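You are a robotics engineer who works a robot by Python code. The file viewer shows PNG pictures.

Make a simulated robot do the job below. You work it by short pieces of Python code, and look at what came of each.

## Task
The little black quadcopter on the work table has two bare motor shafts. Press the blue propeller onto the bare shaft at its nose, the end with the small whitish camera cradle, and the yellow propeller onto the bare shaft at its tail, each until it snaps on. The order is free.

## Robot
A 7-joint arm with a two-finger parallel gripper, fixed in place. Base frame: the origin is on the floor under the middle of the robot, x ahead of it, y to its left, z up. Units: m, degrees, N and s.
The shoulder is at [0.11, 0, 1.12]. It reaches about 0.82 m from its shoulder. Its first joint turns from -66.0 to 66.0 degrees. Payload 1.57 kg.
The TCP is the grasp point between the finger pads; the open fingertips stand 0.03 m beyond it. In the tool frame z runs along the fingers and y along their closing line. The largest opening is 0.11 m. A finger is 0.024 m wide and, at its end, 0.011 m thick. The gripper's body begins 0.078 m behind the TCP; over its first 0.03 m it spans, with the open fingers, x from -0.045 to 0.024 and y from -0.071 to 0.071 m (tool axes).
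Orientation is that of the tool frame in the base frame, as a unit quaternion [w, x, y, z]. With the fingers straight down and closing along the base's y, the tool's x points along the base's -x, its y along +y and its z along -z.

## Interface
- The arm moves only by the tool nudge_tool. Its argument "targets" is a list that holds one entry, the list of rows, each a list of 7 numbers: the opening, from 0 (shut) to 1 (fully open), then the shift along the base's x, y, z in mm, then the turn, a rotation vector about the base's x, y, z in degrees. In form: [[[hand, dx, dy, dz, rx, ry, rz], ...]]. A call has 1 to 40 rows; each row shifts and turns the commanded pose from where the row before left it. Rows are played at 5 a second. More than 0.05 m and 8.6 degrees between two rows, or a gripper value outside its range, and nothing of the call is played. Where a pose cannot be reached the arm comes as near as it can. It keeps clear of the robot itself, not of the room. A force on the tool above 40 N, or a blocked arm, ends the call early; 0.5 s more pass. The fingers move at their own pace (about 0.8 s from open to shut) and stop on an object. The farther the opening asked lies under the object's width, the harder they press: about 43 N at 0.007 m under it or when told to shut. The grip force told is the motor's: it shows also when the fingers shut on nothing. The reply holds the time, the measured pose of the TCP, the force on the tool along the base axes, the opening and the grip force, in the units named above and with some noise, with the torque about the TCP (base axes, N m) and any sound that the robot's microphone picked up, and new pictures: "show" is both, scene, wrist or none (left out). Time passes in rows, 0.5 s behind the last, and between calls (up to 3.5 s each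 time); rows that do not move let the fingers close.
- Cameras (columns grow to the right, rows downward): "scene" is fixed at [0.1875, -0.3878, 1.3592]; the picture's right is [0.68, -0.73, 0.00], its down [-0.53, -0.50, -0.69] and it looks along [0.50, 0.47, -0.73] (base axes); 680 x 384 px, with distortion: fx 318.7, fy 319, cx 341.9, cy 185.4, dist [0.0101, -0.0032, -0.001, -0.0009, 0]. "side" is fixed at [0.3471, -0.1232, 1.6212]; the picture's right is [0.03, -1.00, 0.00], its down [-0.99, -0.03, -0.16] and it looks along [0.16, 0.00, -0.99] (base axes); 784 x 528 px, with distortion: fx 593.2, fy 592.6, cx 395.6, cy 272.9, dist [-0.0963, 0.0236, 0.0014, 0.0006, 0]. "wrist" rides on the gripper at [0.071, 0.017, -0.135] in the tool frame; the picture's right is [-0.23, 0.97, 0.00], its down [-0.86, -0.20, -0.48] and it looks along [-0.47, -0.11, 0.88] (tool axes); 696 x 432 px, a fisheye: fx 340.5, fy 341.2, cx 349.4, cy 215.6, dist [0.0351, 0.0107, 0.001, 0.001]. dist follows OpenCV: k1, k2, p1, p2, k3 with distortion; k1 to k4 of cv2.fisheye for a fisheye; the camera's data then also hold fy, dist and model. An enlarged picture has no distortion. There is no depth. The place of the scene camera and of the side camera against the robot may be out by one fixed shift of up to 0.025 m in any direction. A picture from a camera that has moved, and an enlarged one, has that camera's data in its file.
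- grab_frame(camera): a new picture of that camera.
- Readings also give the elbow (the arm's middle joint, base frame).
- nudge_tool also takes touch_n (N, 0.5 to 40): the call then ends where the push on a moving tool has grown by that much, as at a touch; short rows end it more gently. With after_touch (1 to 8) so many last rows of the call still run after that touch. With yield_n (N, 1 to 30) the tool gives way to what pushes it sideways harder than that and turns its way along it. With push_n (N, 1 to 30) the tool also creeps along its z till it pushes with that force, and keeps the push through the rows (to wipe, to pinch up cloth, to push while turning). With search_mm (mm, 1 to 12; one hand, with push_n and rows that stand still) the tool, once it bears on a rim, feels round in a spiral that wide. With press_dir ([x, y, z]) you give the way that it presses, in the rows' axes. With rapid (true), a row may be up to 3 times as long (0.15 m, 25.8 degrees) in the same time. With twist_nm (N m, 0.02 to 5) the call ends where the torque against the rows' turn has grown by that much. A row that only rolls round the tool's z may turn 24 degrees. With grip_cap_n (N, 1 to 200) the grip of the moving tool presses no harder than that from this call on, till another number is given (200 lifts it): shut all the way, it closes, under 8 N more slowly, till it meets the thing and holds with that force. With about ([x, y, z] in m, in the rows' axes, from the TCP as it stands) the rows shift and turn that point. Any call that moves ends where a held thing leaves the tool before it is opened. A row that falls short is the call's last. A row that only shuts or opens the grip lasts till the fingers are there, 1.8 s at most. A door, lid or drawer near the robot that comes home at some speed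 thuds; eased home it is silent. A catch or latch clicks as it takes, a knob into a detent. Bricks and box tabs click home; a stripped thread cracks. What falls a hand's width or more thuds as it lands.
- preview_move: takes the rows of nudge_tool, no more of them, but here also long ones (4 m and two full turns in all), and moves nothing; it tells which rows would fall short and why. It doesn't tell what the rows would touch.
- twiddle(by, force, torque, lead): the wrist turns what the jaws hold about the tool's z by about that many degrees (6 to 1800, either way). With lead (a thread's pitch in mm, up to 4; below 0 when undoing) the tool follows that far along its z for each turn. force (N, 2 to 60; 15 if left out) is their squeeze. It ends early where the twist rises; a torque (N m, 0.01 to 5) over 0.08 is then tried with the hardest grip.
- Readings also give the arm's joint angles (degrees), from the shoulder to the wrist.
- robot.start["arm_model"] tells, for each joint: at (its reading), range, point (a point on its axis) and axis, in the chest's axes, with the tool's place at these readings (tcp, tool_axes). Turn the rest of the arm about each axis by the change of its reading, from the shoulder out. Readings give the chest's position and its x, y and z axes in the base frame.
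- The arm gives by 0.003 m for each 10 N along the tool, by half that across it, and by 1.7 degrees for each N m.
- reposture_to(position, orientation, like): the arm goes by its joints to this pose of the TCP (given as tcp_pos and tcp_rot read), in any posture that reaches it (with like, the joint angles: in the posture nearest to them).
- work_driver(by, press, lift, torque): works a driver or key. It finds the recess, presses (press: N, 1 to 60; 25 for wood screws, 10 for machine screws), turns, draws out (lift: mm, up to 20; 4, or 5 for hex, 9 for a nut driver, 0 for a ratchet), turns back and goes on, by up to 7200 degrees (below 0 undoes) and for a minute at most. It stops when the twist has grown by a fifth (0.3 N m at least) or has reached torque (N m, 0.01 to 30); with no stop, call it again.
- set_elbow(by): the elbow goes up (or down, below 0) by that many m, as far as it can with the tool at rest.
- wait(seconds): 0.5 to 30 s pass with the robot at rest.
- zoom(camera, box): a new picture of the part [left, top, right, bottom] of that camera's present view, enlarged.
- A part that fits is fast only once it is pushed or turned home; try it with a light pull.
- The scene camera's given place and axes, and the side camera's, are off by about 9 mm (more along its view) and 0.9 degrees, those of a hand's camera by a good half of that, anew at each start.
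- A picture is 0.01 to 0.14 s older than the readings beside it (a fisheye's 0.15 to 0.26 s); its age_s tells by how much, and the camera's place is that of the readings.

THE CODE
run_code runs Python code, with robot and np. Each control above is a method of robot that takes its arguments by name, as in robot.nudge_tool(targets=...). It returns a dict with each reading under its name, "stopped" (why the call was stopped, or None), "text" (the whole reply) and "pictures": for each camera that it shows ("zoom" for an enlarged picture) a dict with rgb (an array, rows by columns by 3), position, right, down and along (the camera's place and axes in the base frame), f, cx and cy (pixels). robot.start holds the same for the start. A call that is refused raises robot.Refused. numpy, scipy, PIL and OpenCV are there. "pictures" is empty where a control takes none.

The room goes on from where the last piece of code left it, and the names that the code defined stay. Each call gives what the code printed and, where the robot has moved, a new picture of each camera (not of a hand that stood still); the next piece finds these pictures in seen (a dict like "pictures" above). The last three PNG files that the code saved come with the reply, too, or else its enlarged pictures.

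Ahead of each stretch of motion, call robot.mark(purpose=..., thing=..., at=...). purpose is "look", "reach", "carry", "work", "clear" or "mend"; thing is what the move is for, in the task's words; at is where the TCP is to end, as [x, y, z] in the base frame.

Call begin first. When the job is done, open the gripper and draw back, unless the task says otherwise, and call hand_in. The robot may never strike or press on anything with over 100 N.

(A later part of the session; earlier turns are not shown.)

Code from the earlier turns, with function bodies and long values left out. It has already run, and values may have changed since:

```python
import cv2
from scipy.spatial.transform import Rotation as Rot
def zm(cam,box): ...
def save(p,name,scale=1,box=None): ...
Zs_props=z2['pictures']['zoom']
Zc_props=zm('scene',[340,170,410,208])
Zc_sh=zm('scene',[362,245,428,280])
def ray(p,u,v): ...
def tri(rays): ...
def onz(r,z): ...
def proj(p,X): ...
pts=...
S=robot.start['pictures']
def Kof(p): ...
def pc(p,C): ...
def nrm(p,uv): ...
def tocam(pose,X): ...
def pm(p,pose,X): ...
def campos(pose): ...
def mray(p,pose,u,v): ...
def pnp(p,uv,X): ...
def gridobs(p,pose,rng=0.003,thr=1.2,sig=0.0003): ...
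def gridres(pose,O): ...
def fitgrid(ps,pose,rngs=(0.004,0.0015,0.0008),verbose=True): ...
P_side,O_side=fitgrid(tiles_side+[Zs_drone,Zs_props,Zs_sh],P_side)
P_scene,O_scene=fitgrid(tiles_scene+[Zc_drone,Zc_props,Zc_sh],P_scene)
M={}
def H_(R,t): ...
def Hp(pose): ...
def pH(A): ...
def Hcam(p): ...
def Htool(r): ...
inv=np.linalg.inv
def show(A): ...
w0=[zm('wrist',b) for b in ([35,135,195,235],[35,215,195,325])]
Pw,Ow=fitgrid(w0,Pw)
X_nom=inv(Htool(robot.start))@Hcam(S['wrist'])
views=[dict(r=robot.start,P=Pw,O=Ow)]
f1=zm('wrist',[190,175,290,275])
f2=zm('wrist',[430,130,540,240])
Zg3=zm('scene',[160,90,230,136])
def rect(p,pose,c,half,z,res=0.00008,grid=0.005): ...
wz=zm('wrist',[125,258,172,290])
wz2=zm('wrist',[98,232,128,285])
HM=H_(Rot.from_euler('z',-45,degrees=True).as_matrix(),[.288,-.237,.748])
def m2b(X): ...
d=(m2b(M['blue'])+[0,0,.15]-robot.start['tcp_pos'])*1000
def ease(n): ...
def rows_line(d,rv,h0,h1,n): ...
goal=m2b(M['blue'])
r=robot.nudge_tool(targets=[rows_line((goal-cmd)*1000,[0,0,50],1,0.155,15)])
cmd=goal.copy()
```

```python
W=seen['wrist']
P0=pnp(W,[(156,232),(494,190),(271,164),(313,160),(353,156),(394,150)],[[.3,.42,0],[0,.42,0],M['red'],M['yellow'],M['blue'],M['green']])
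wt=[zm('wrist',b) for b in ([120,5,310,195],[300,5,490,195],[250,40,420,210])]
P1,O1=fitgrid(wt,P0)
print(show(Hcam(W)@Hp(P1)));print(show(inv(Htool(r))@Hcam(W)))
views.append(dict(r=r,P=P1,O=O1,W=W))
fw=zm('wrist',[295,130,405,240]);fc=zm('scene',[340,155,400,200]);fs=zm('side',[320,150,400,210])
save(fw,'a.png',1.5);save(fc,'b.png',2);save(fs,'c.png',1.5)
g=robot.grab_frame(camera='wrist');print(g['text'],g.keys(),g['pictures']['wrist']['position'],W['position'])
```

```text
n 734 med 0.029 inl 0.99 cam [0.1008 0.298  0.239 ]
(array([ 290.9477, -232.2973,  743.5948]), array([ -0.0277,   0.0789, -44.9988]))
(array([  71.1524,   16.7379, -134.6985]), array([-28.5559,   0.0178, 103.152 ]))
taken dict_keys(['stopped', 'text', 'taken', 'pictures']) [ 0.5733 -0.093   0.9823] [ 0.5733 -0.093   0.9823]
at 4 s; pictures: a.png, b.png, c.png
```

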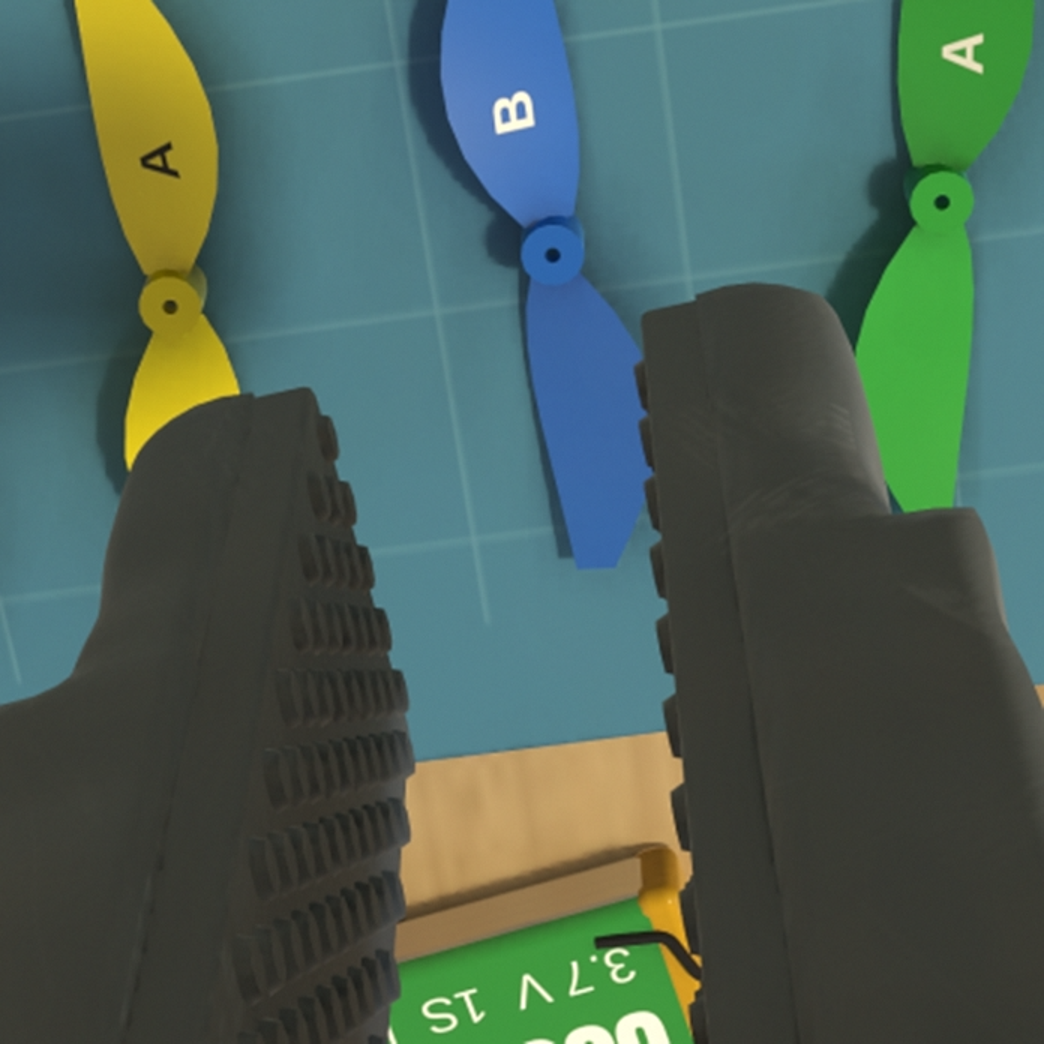

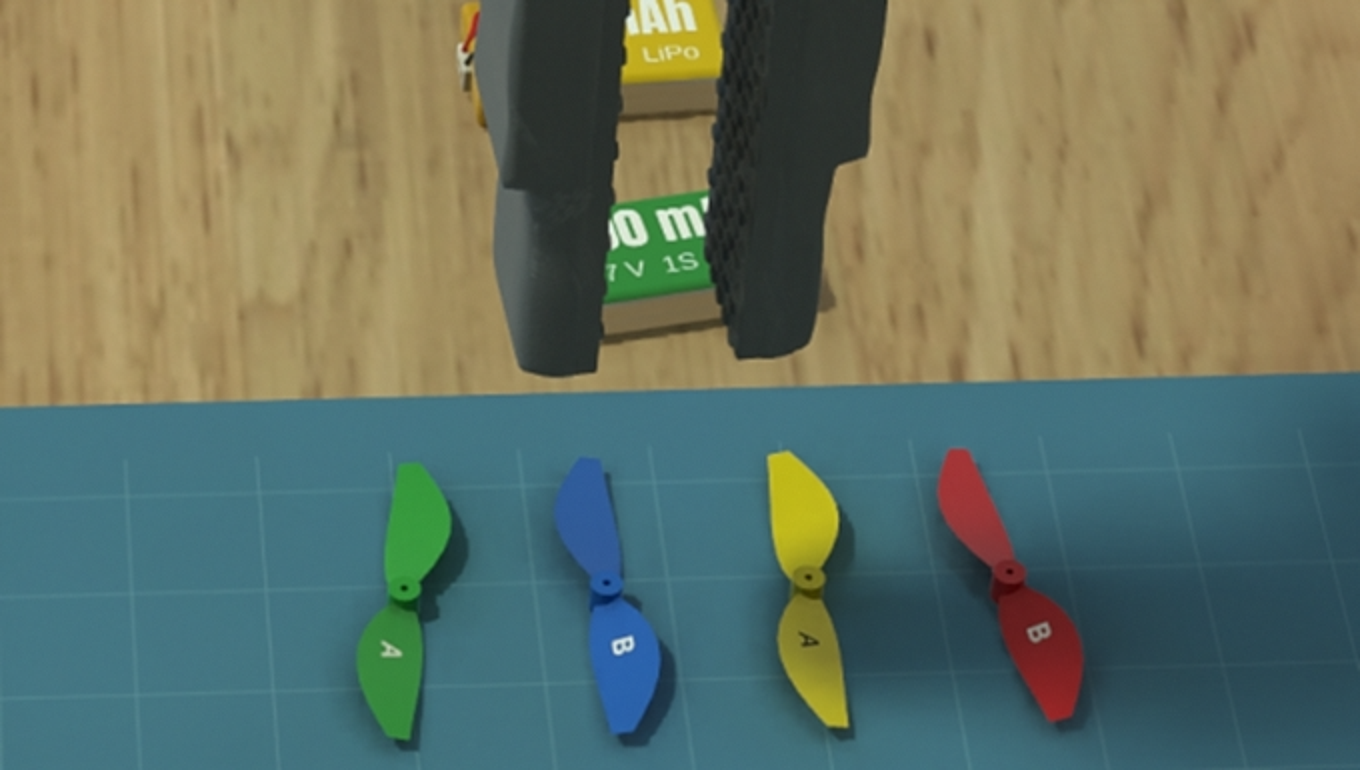

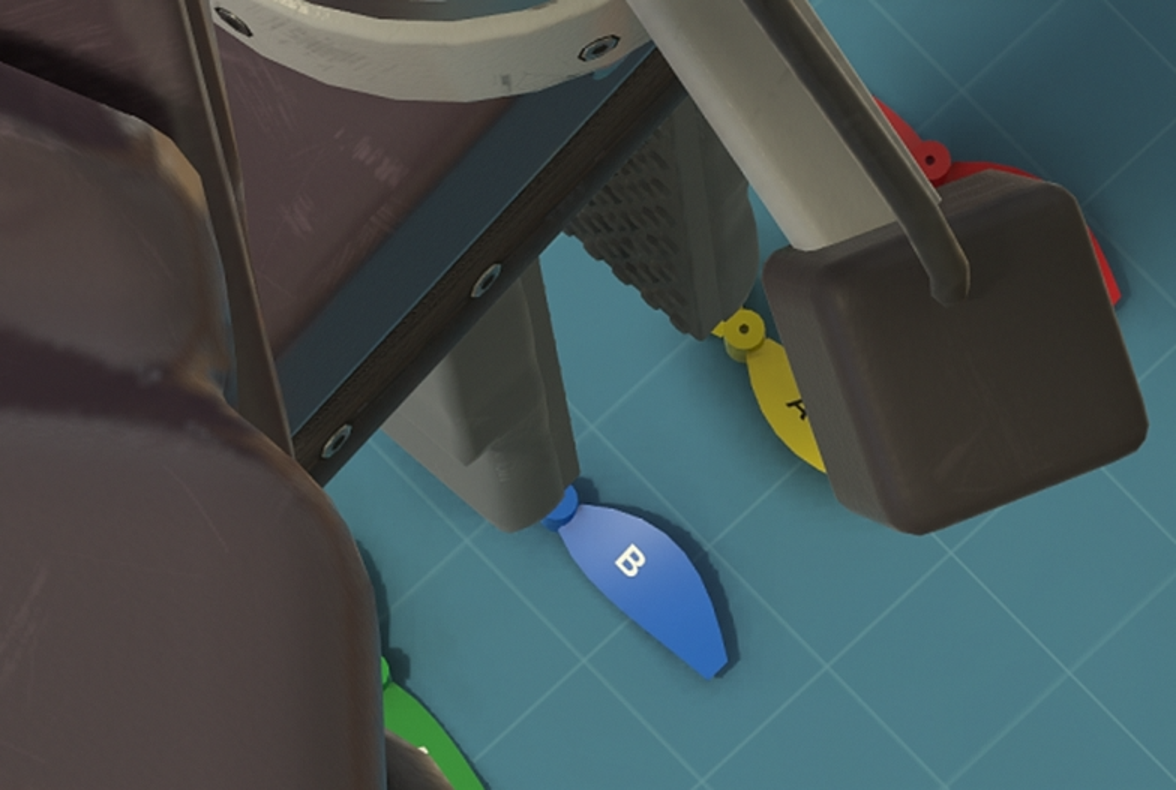

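```python
def sc(u,v,s): return (u+.5)/s-.5,(v+.5)/s-.5
A,e=tri([mray(fw,P1,*sc(643,312,1.5)),mray(fc,P_scene,*sc(597,371,2)),mray(fs,P_side,*sc(579,477,1.5))]);print(A*1000,e)
B,e=tri([mray(fw,P1,*sc(313,387,1.5)),mray(fc,P_scene,*sc(737,358,2)),mray(fs,P_side,*sc(700,340,1.5))]);print(B*1000,e)
X_nom=H_(Rot.from_euler('xyz',[-28.56,-0.03,103.18],degrees=True).as_matrix(),[.071,.017,-.135])
def m2t(P,X,Xc=None):
    return ((X_nom if Xc is None else Xc)@Hp(P)@np.r_[X,1])[:3]
print(m2t(P1,A)*1000,m2t(P1,B)*1000)
# the same corners when the jaws were wide open: a known baseline
def tray(p,u,v):
    n=nrm(p,[u,v])[0];d=X_nom[:3,:3]@np.r_[n,1];return X_nom[:3,3].copy(),d/np.linalg.norm(d)
for (p,u,v),(u2,v2),s in (((f2,97,145),sc(643,312,1.5),1),((f1,433,107),sc(313,387,1.5),-1)):
    o,d=tray(p,u,v);o[1]-=s*(0.110-0.0175)/2
    X,e=tri([(o,d),tray(fw,u2,v2)]);print(X*1000,e)
for k,uv in {'blue':(552.5,255),'yellow':(170,306.5),'green':(941.5,202)}.items():
    a,b=pts[k]
    X,e=tri([mray(a[0],P_side,*a[1:]),mray(b[0],P_scene,*b[1:]),mray(fw,P1,*sc(*uv,1.5))]);M[k]=X;print(k,X*1000,np.round(e,2))
print('tool in mat',show(inv(X_nom@Hp(P1))))
print('tool in base',show(Hcam(W)@inv(X_nom)))
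```

```text
[103.0582 358.7009  66.3696] [0.3403456243280973, 0.32631263643758907, 0.36147369790344097]
[122.8232 360.8422  66.065 ] [0.3361053270093046, 0.1644369381801801, 0.17837218430904186]
[10.246   9.9903 37.4606] [ 9.8626 -9.8856 37.8308]
[ 9.278   9.9947 38.9702] [0.075443876294884, 0.07544387629488936]
[ 9.2965 -9.8024 39.0894] [0.0738382715505933, 0.07383827155058462]
blue [110.122  375.101    4.6945] [0.16 0.05 0.2 ]
yellow [140.1755 375.2135   4.5033] [0.1  0.02 0.12]
green [ 80.1539 375.1507   4.5401] [0.12 0.11 0.21]
tool in mat (array([111.9662, 369.8933, 103.8323]), array([-179.8074,   -0.1734,  -84.9192]))
tool in base (array([631.8063, -49.9736, 847.0937]), array([-179.8884,   -0.194 , -129.9177]))
at 4 s; pictures: none, as the robot has not moved
```

```python
for p,uv,y in ((f1,(433,107),-.0561),(f1,(521,325),-.0561),(f2,(97,145),.0562),(f2,(119,362),.0562)):
    o,d=tray(p,*uv);print((o+d*(y-o[1])/d[1])*1000)
```

```text
[  9.3257 -56.1     39.2282]
[-13.613  -56.1     38.8597]
[ 9.2769 56.2    38.7478]
[-14.326   56.2     38.0886]
at 4 s; pictures: none, as the robot has not moved
```

```python
X_tip=X_nom.copy();X_tip[:3,3]-=np.array([-.0017,.00005,.0379])
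HM=H_(Rot.from_euler('z',-45,degrees=True).as_matrix(),[.290,-.2335,.7515])
def tipH(P): return inv(X_tip@Hp(P))
print(show(tipH(P1)))
last=dict(W=W,P=P1)
def locate(boxes=([110,5,300,195],[330,5,520,195],[250,5,420,175],[130,130,290,290],[400,100,560,260])):
    W=robot.grab_frame(camera='wrist')['pictures']['wrist']
    P0=pH(inv(Hcam(W))@Hcam(last['W'])@Hp(last['P']))
    wt=[zm('wrist',b) for b in boxes]
    P,O=fitgrid(wt,P0,rngs=(0.003,0.001,0.0007))
    last.update(W=W,P=P);views.append(dict(W=W,P=P,O=O))
    print('tip in mat',*show(tipH(P)));print('tcp by cam',*show(Hcam(W)@inv(X_nom)),'cmd',cmd*1000);print('mat in base',*show(Hcam(W)@Hp(P)))
    return P
dm=np.r_[M['blue'][:2],.009]-tipH(P1)[:3,3]
d=HM[:3,:3]@dm;print(d)
r=robot.nudge_tool(targets=[rows_line(d*1000,[0,0,1.5],.155,.155,6)]);cmd=cmd+d;print(r['text'])
```

```text
(array([111.903 , 371.4792,  65.9274]), array([-179.8074,   -0.1734,  -84.9192]))
[ 0.0013  0.0038 -0.0569]
time: 5.2
tcp_pos: [0.6317, -0.0451, 0.7916]
tcp_rot: [0.001, -0.432, 0.902, 0.0]
contact_force: [-0.3, 0.0, -0.5]
ft_torque: [0.0, 0.01, -0.05]
width: 0.018
gripper_force: 0.1
joint angles: [8.2, 73.8, 17.4, 66.4, -24.7, 43.2, -35.9]
elbow: [0.4382, -0.0376, 1.1904]
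joints allow a turn about the tool's z of: [240.0, -160.0]
chest position: [0.1095, 0.0002, 1.1206]
chest axes: [[1.0, 0.0, 0.0], [0.0, 1.0, 0.0], [0.0, 0.0, 1.0]]
at 5 s; pictures: scene, wrist, side
```

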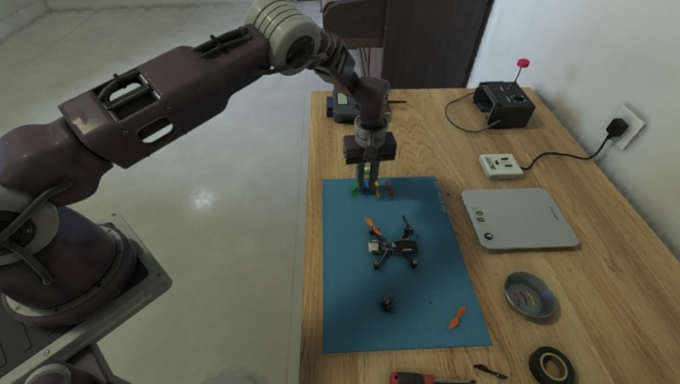

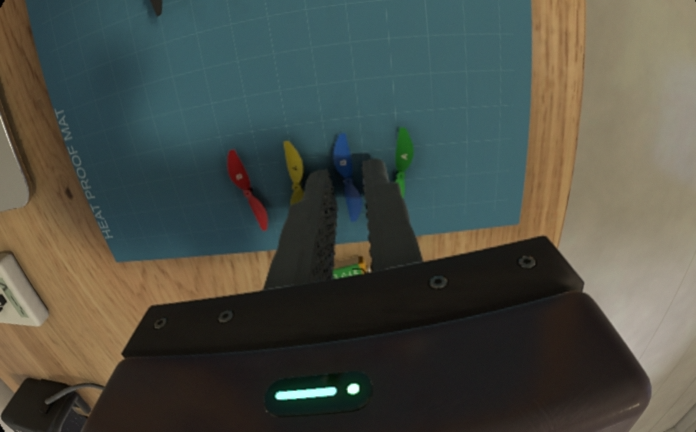

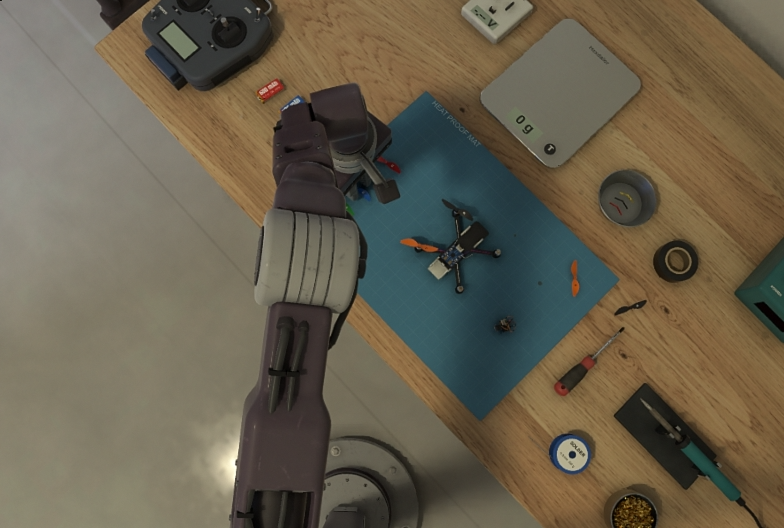

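```python
P2=locate()
fw=zm('wrist',[295,110,405,220]);fc=zm('scene',[338,165,398,205]);fs=zm('side',[320,155,400,215])
save(fw,'a.png',1.5);save(fc,'b.png',2);save(fs,'c.png',1.5)
```

```text
n 670 med 0.035 inl 1.0 cam [0.1001 0.3001 0.1822]
tip in mat [109.3367 374.9262   9.6647] [-179.8305    0.2265  -83.6859]
tcp by cam [633.5304 -46.1135 792.3903] [-179.8665    0.2814 -128.7147] cmd [632.245  -45.9568 791.0726]
mat in base [ 292.2213 -232.2832  744.5834] [  0.0506   0.0419 -45.0287]
at 5 s; pictures: a.png, b.png, c.png
```

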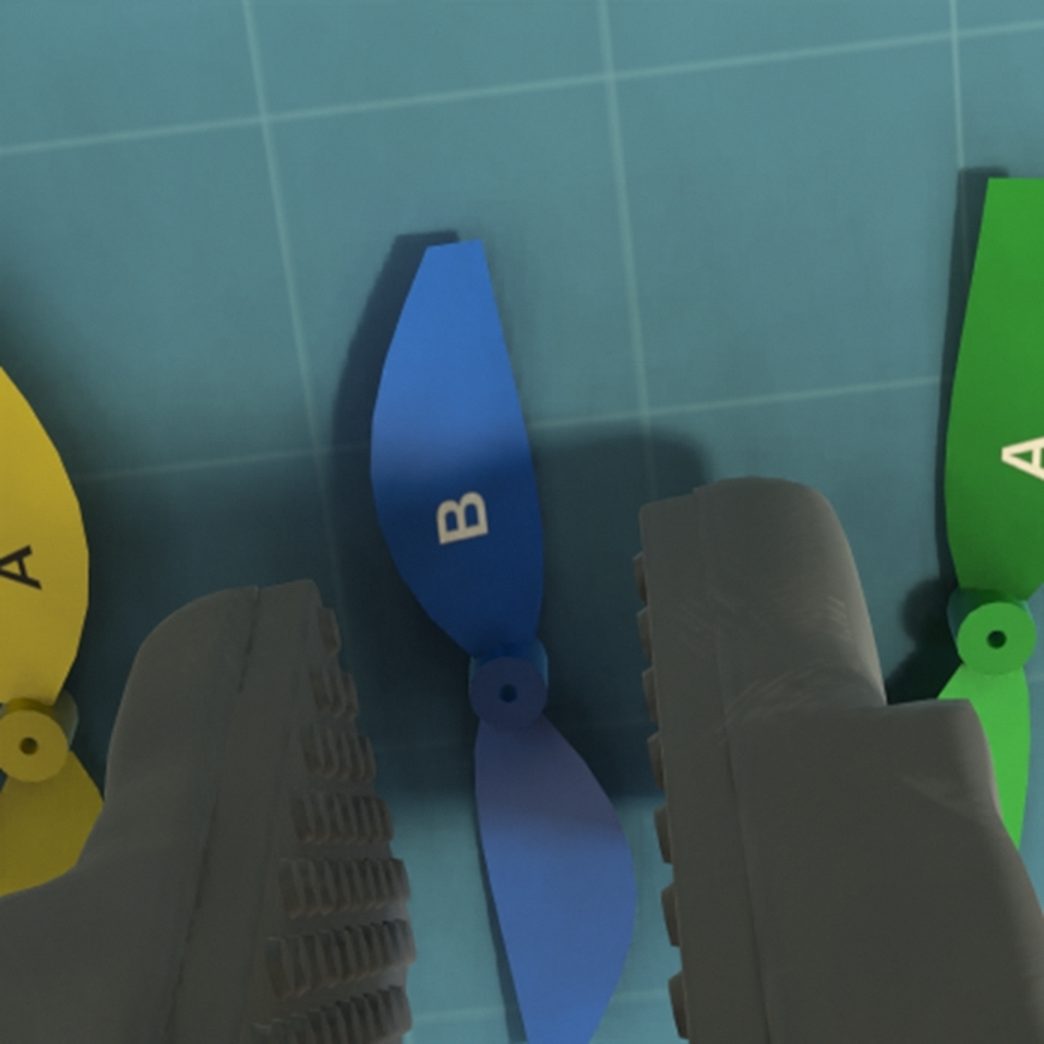

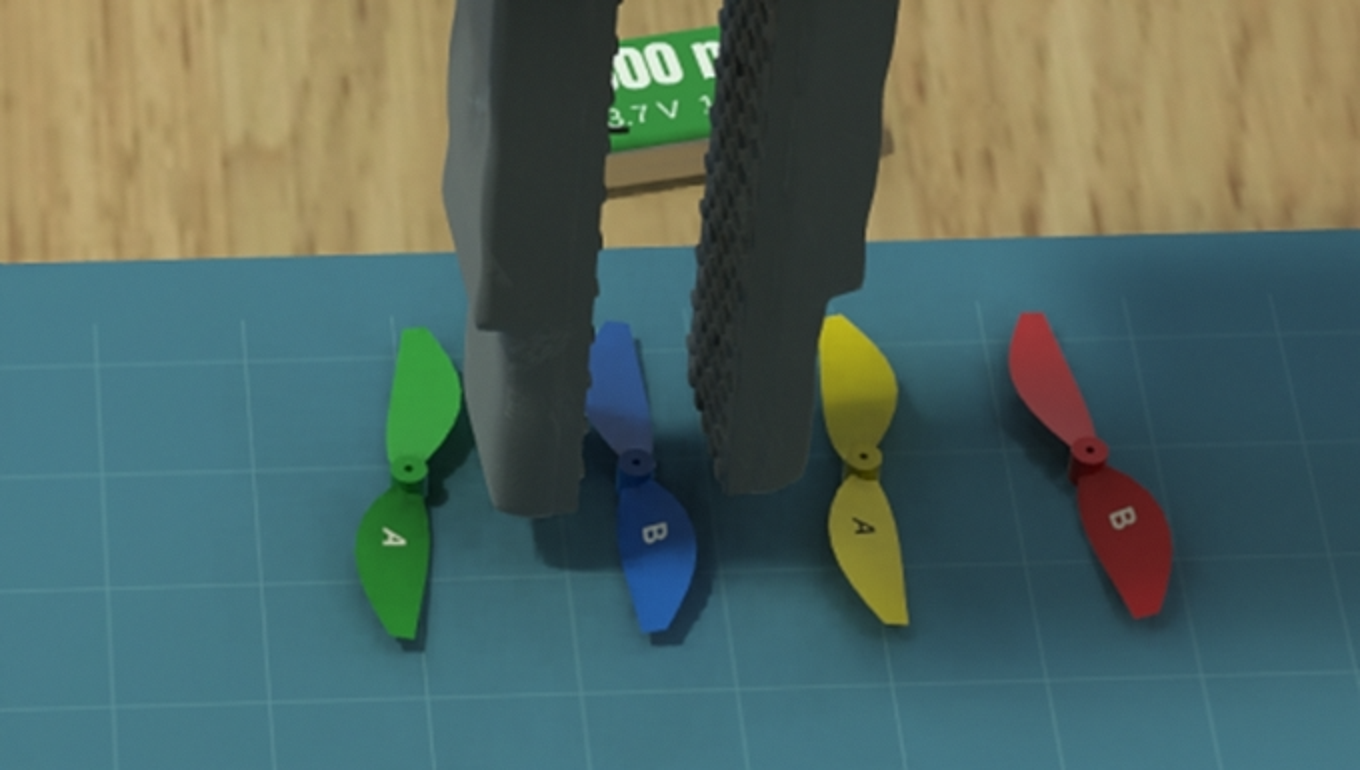

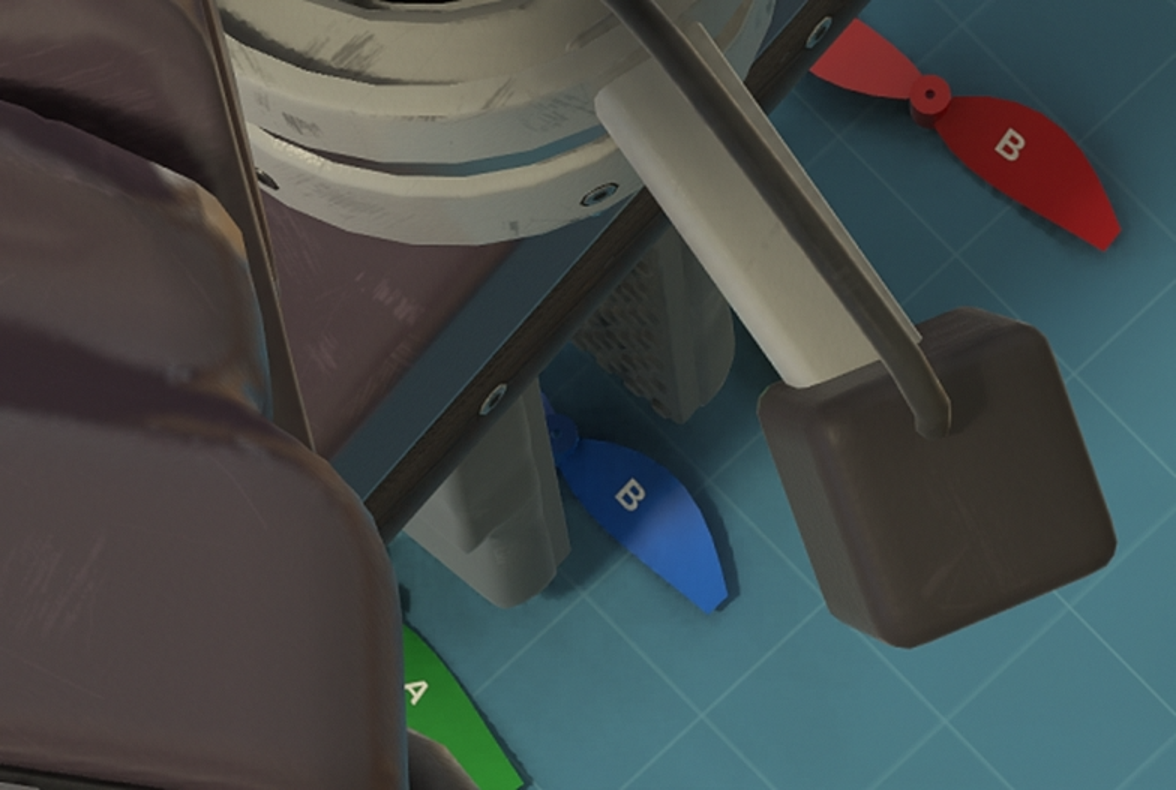

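```python
dm=np.r_[M['blue'][:2],.0003]-tipH(P2)[:3,3]
d=HM[:3,:3]@dm;print(d)
r=robot.nudge_tool(targets=[rows_line(d*1000,[0,0,0],.155,.155,5)],touch_n=2.5);cmd=cmd+d;print(r['text'])
P3=locate()
fw=zm('wrist',[295,110,405,220]);fc=zm('scene',[338,165,398,205])
save(fw,'a.png',1.5);save(fc,'b.png',2)
```

```text
[ 0.0007 -0.0004 -0.0094]
time: 6.5
tcp_pos: [0.6335, -0.045, 0.7827]
tcp_rot: [0.001, -0.432, 0.902, 0.0]
contact_force: [0.6, 0.4, 0.9]
ft_torque: [-0.01, 0.05, 0.04]
width: 0.018
gripper_force: 0.2
joint angles: [8.0, 75.2, 17.4, 65.2, -25.0, 42.9, -35.9]
elbow: [0.4408, -0.0382, 1.1795]
joints allow a turn about the tool's z of: [240.0, -160.0]
chest position: [0.1095, 0.0002, 1.1206]
chest axes: [[1.0, 0.0, 0.0], [0.0, 1.0, 0.0], [0.0, 0.0, 1.0]]
n 634 med 0.034 inl 1.0 cam [0.1002 0.301  0.1743]
tip in mat [109.6558 375.9769   1.8084] [-179.7675    0.2587  -83.7   ]
tcp by cam [632.9586 -45.0974 781.7588] [-179.956     0.1174 -128.6305] cmd [632.9238 -46.3884 781.7079]
mat in base [ 290.8841 -232.4334  743.4403] [ -0.1611   0.1719 -44.9301]
at 6 s; pictures: scene, wrist, side, a.png, b.png
```

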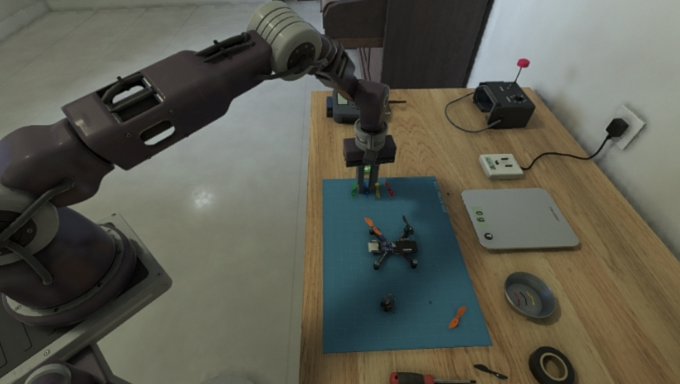

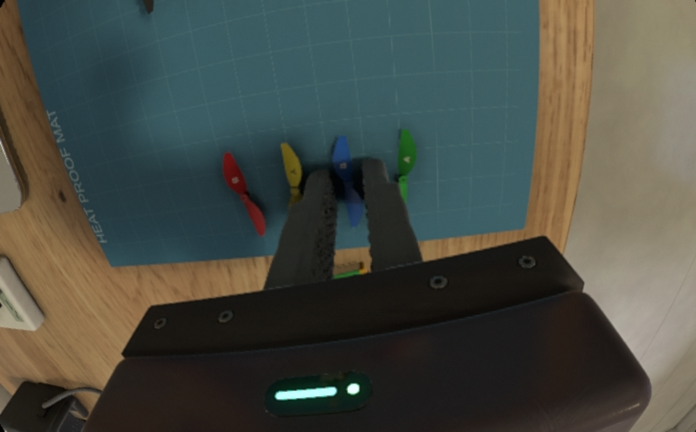

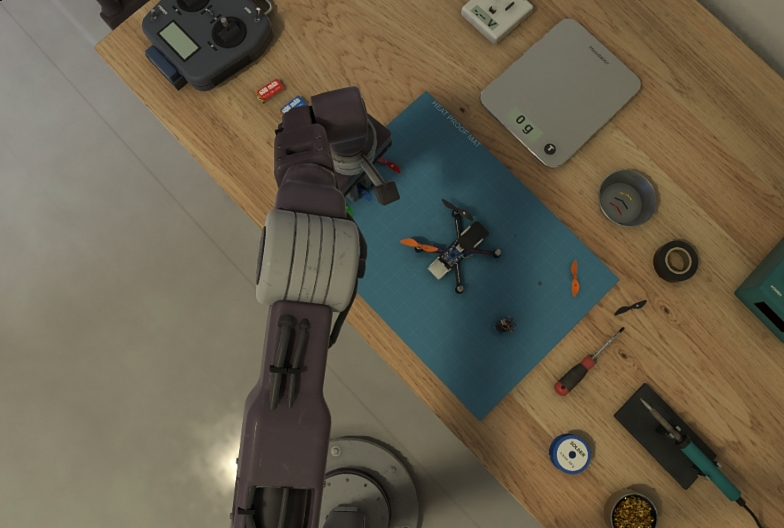

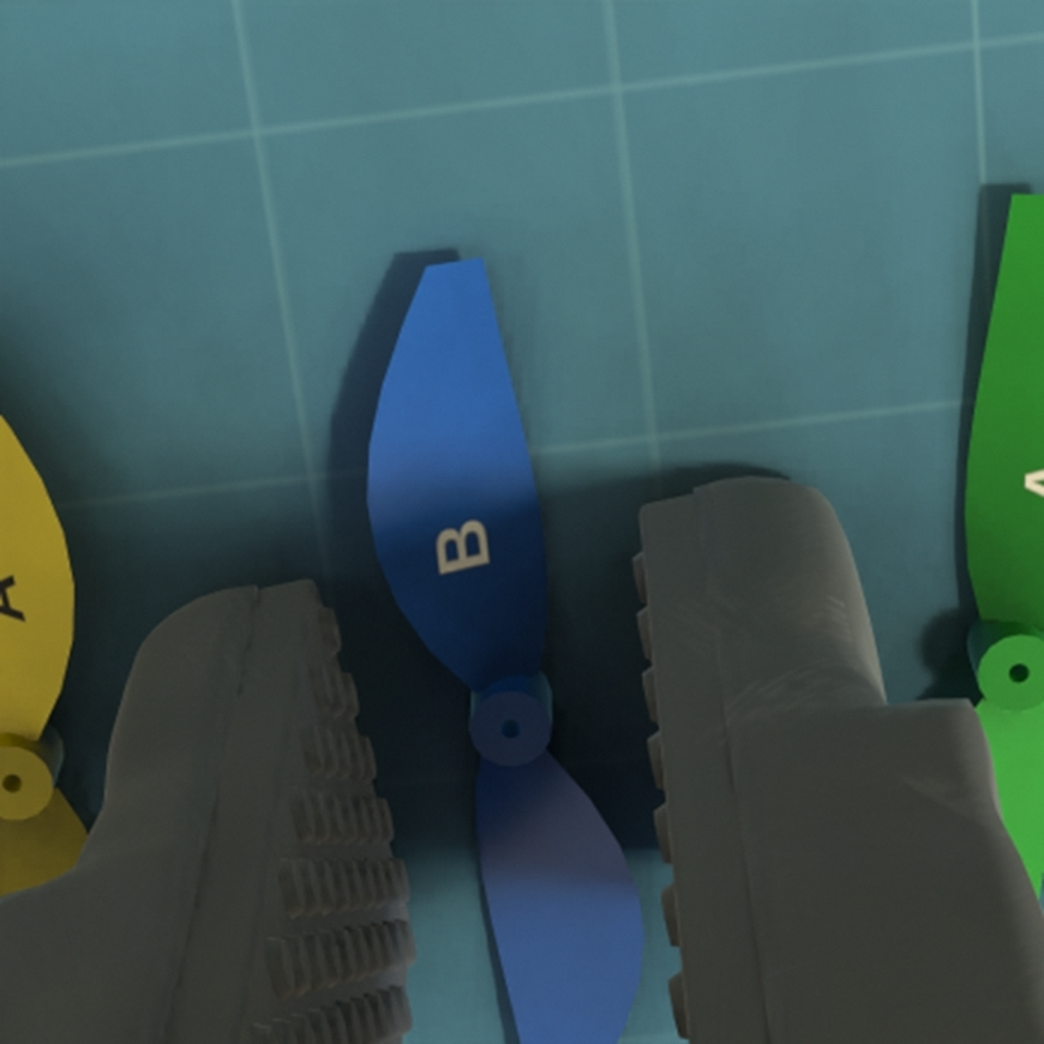

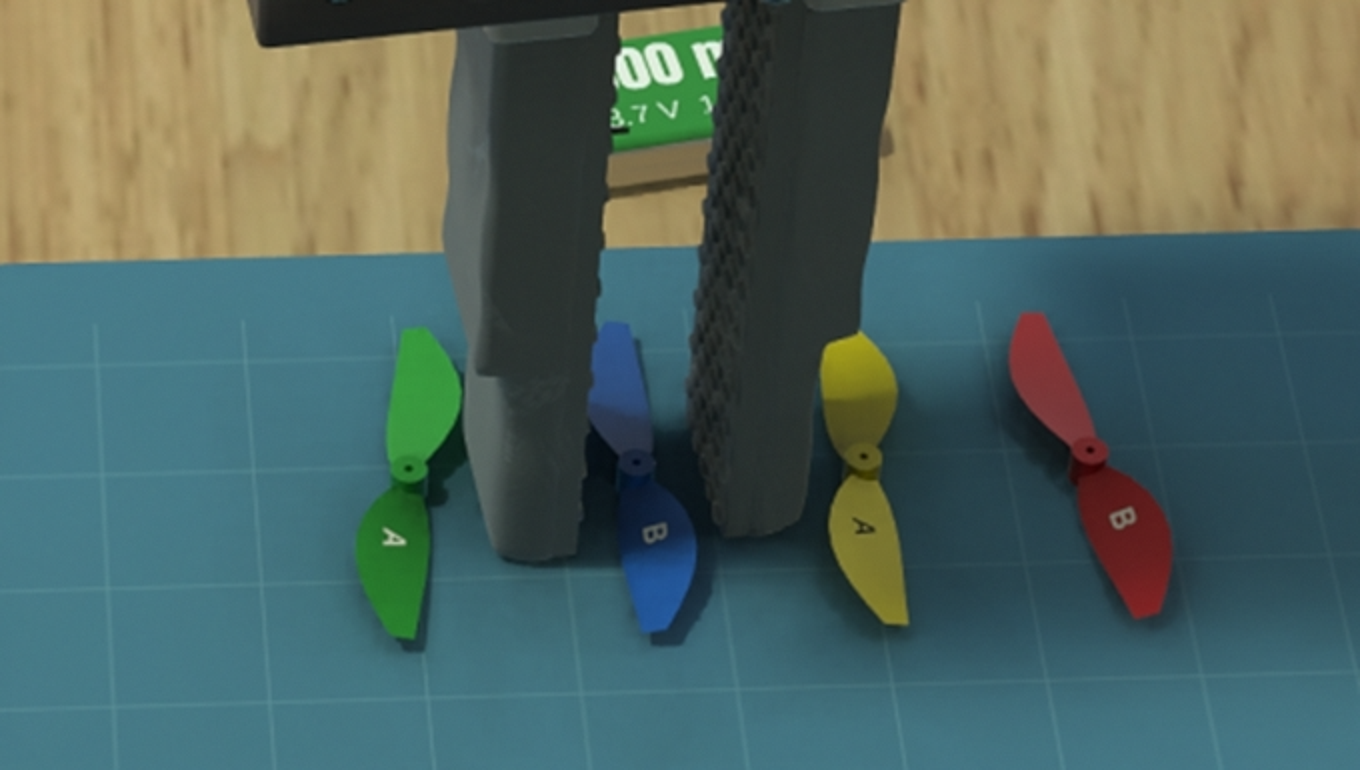

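```python
dm=np.r_[M['blue'][:2],.0003]-tipH(P3)[:3,3]
d=HM[:3,:3]@dm;print(d)
r=robot.nudge_tool(targets=[rows_line(d*1000,[0,0,0],.155,.155,2)],touch_n=2.0);cmd=cmd+d;print(r['text'])
P4=locate()
```

```text
[-0.0003 -0.0009 -0.0015]
time: 7.5
tcp_pos: [0.6336, -0.0449, 0.7827]
tcp_rot: [0.001, -0.432, 0.902, 0.0]
contact_force: [-0.7, 0.0, 0.2]
ft_torque: [0.04, 0.0, 0.01]
width: 0.018
gripper_force: 0.0
joint angles: [8.0, 75.2, 17.4, 65.2, -25.0, 42.9, -35.9]
elbow: [0.4408, -0.0382, 1.1795]
joints allow a turn about the tool's z of: [240.0, -160.0]
chest position: [0.1095, 0.0002, 1.1206]
chest axes: [[1.0, 0.0, 0.0], [0.0, 1.0, 0.0], [0.0, 0.0, 1.0]]
stopped in row 2: the force on the tool changed by as much as was asked; the commanded pose now lies on the row's line, as far along as the tool got
n 631 med 0.034 inl 1.0 cam [0.1004 0.301  0.1731]
tip in mat [109.8056 375.9209   0.535 ] [-179.7973    0.247   -83.7177]
tcp by cam [633.0195 -45.0456 781.7022] [-179.9523    0.1514 -128.6357] cmd [632.6341 -47.3373 780.1994]
mat in base [ 290.94   -232.2948  744.2824] [ -0.1121   0.1436 -44.9175]
at 7 s; pictures: scene, wrist, side, 064_zoom.png, 065_zoom.png, 066_zoom.png
```

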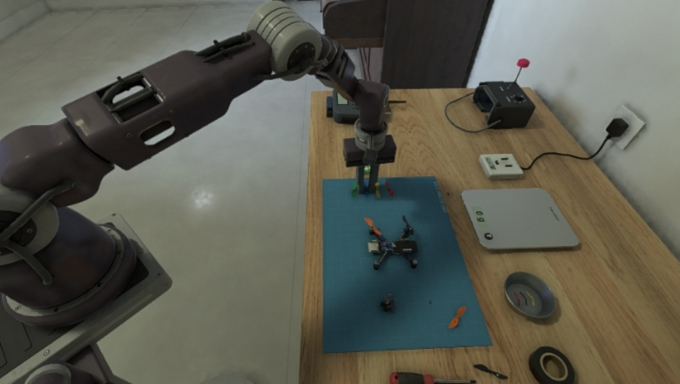

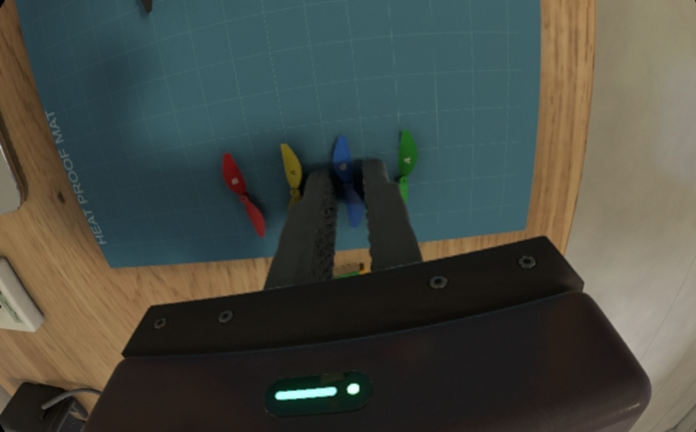

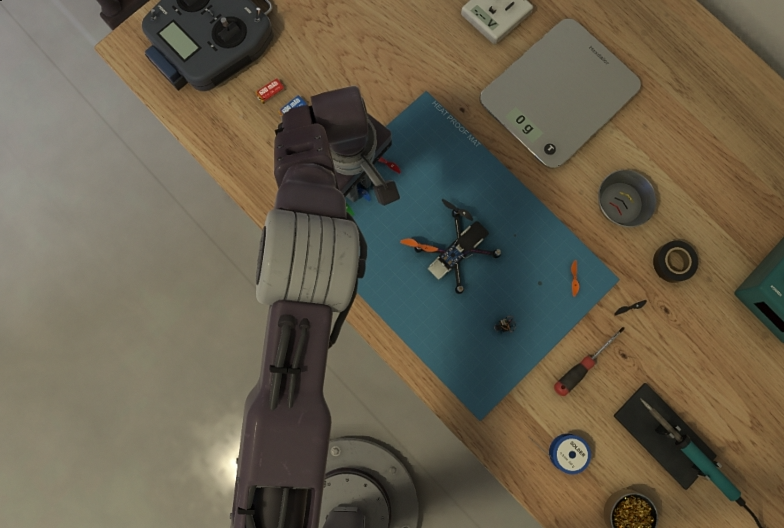

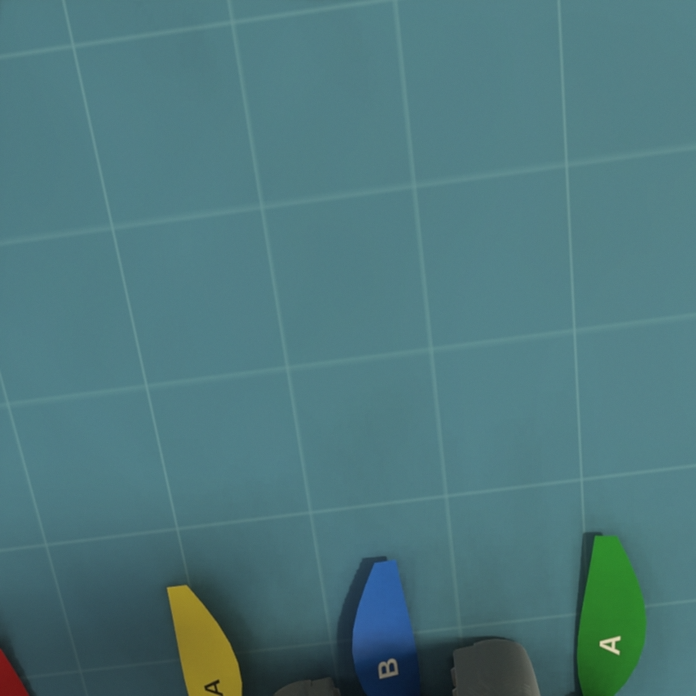

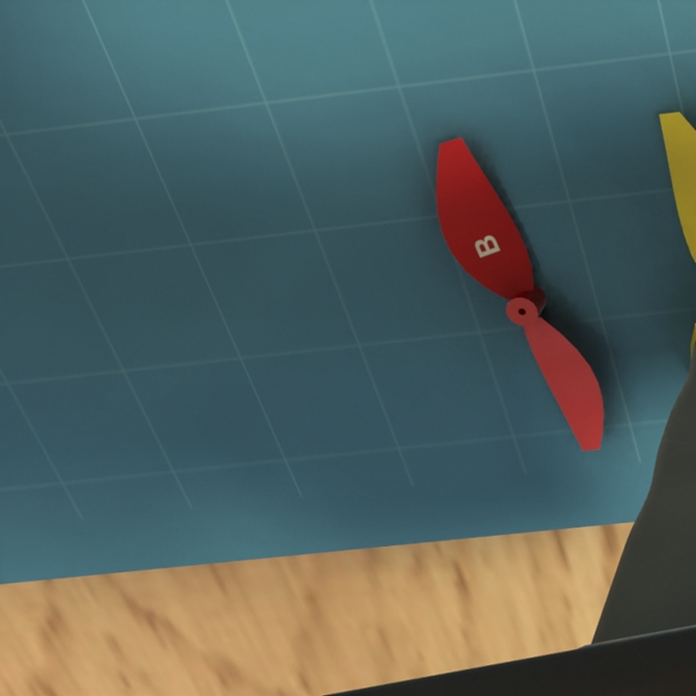

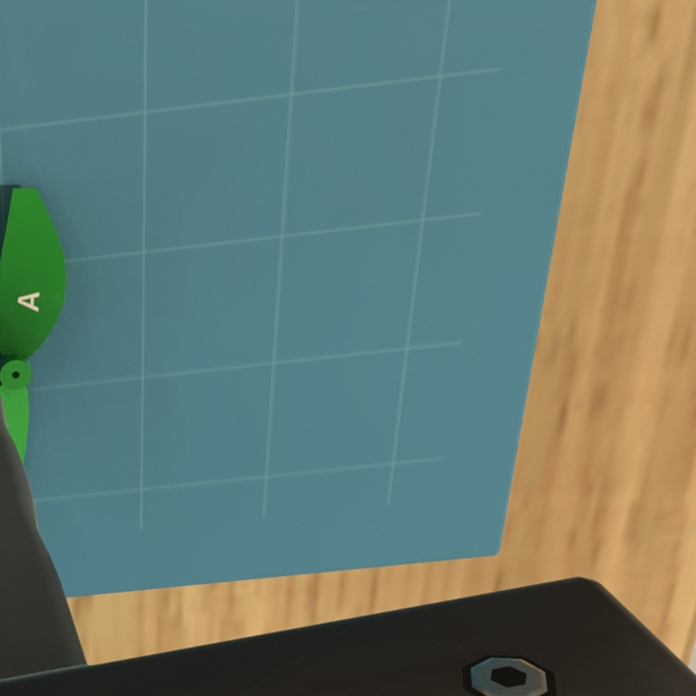

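```python
r=robot.nudge_tool(targets=[[[0,0,0,0,0,0,0]]],grip_cap_n=20);print(r['text'])
P5=locate()
fw=zm('wrist',[290,128,400,238]);fc=zm('scene',[338,165,398,205])
save(fw,'a.png',1.5);save(fc,'b.png',2)
```

```text
time: 8.4
tcp_pos: [0.633, -0.0454, 0.7828]
tcp_rot: [0.002, -0.435, 0.9, 0.0]
contact_force: [-0.3, 0.4, 0.2]
mean force: [0.01, 0.05, -0.13]
ft_torque: [0.02, -0.02, 0.01]
width: 0.0076
gripper_force: 15.1
joint angles: [8.1, 75.1, 17.4, 65.5, -25.1, 42.7, -36.1]
elbow: [0.4369, -0.0421, 1.1837]
joints allow a turn about the tool's z of: [240.0, -160.0]
chest position: [0.1095, 0.0002, 1.1206]
chest axes: [[1.0, 0.0, 0.0], [0.0, 1.0, 0.0], [0.0, 0.0, 1.0]]
n 637 med 0.036 inl 1.0 cam [0.1008 0.3006 0.1731]
tip in mat [109.6822 375.6055   0.6079] [-179.7526    0.2468  -83.1724]
tcp by cam [633.0414 -45.7637 783.1062] [-179.8884    0.2194 -128.3879] cmd [632.6341 -47.3373 780.1994]
mat in base [ 290.352  -231.0796  745.141 ] [ -0.0433   0.1317 -45.215 ]
at 8 s; pictures: scene, wrist, side, a.png, b.png
```

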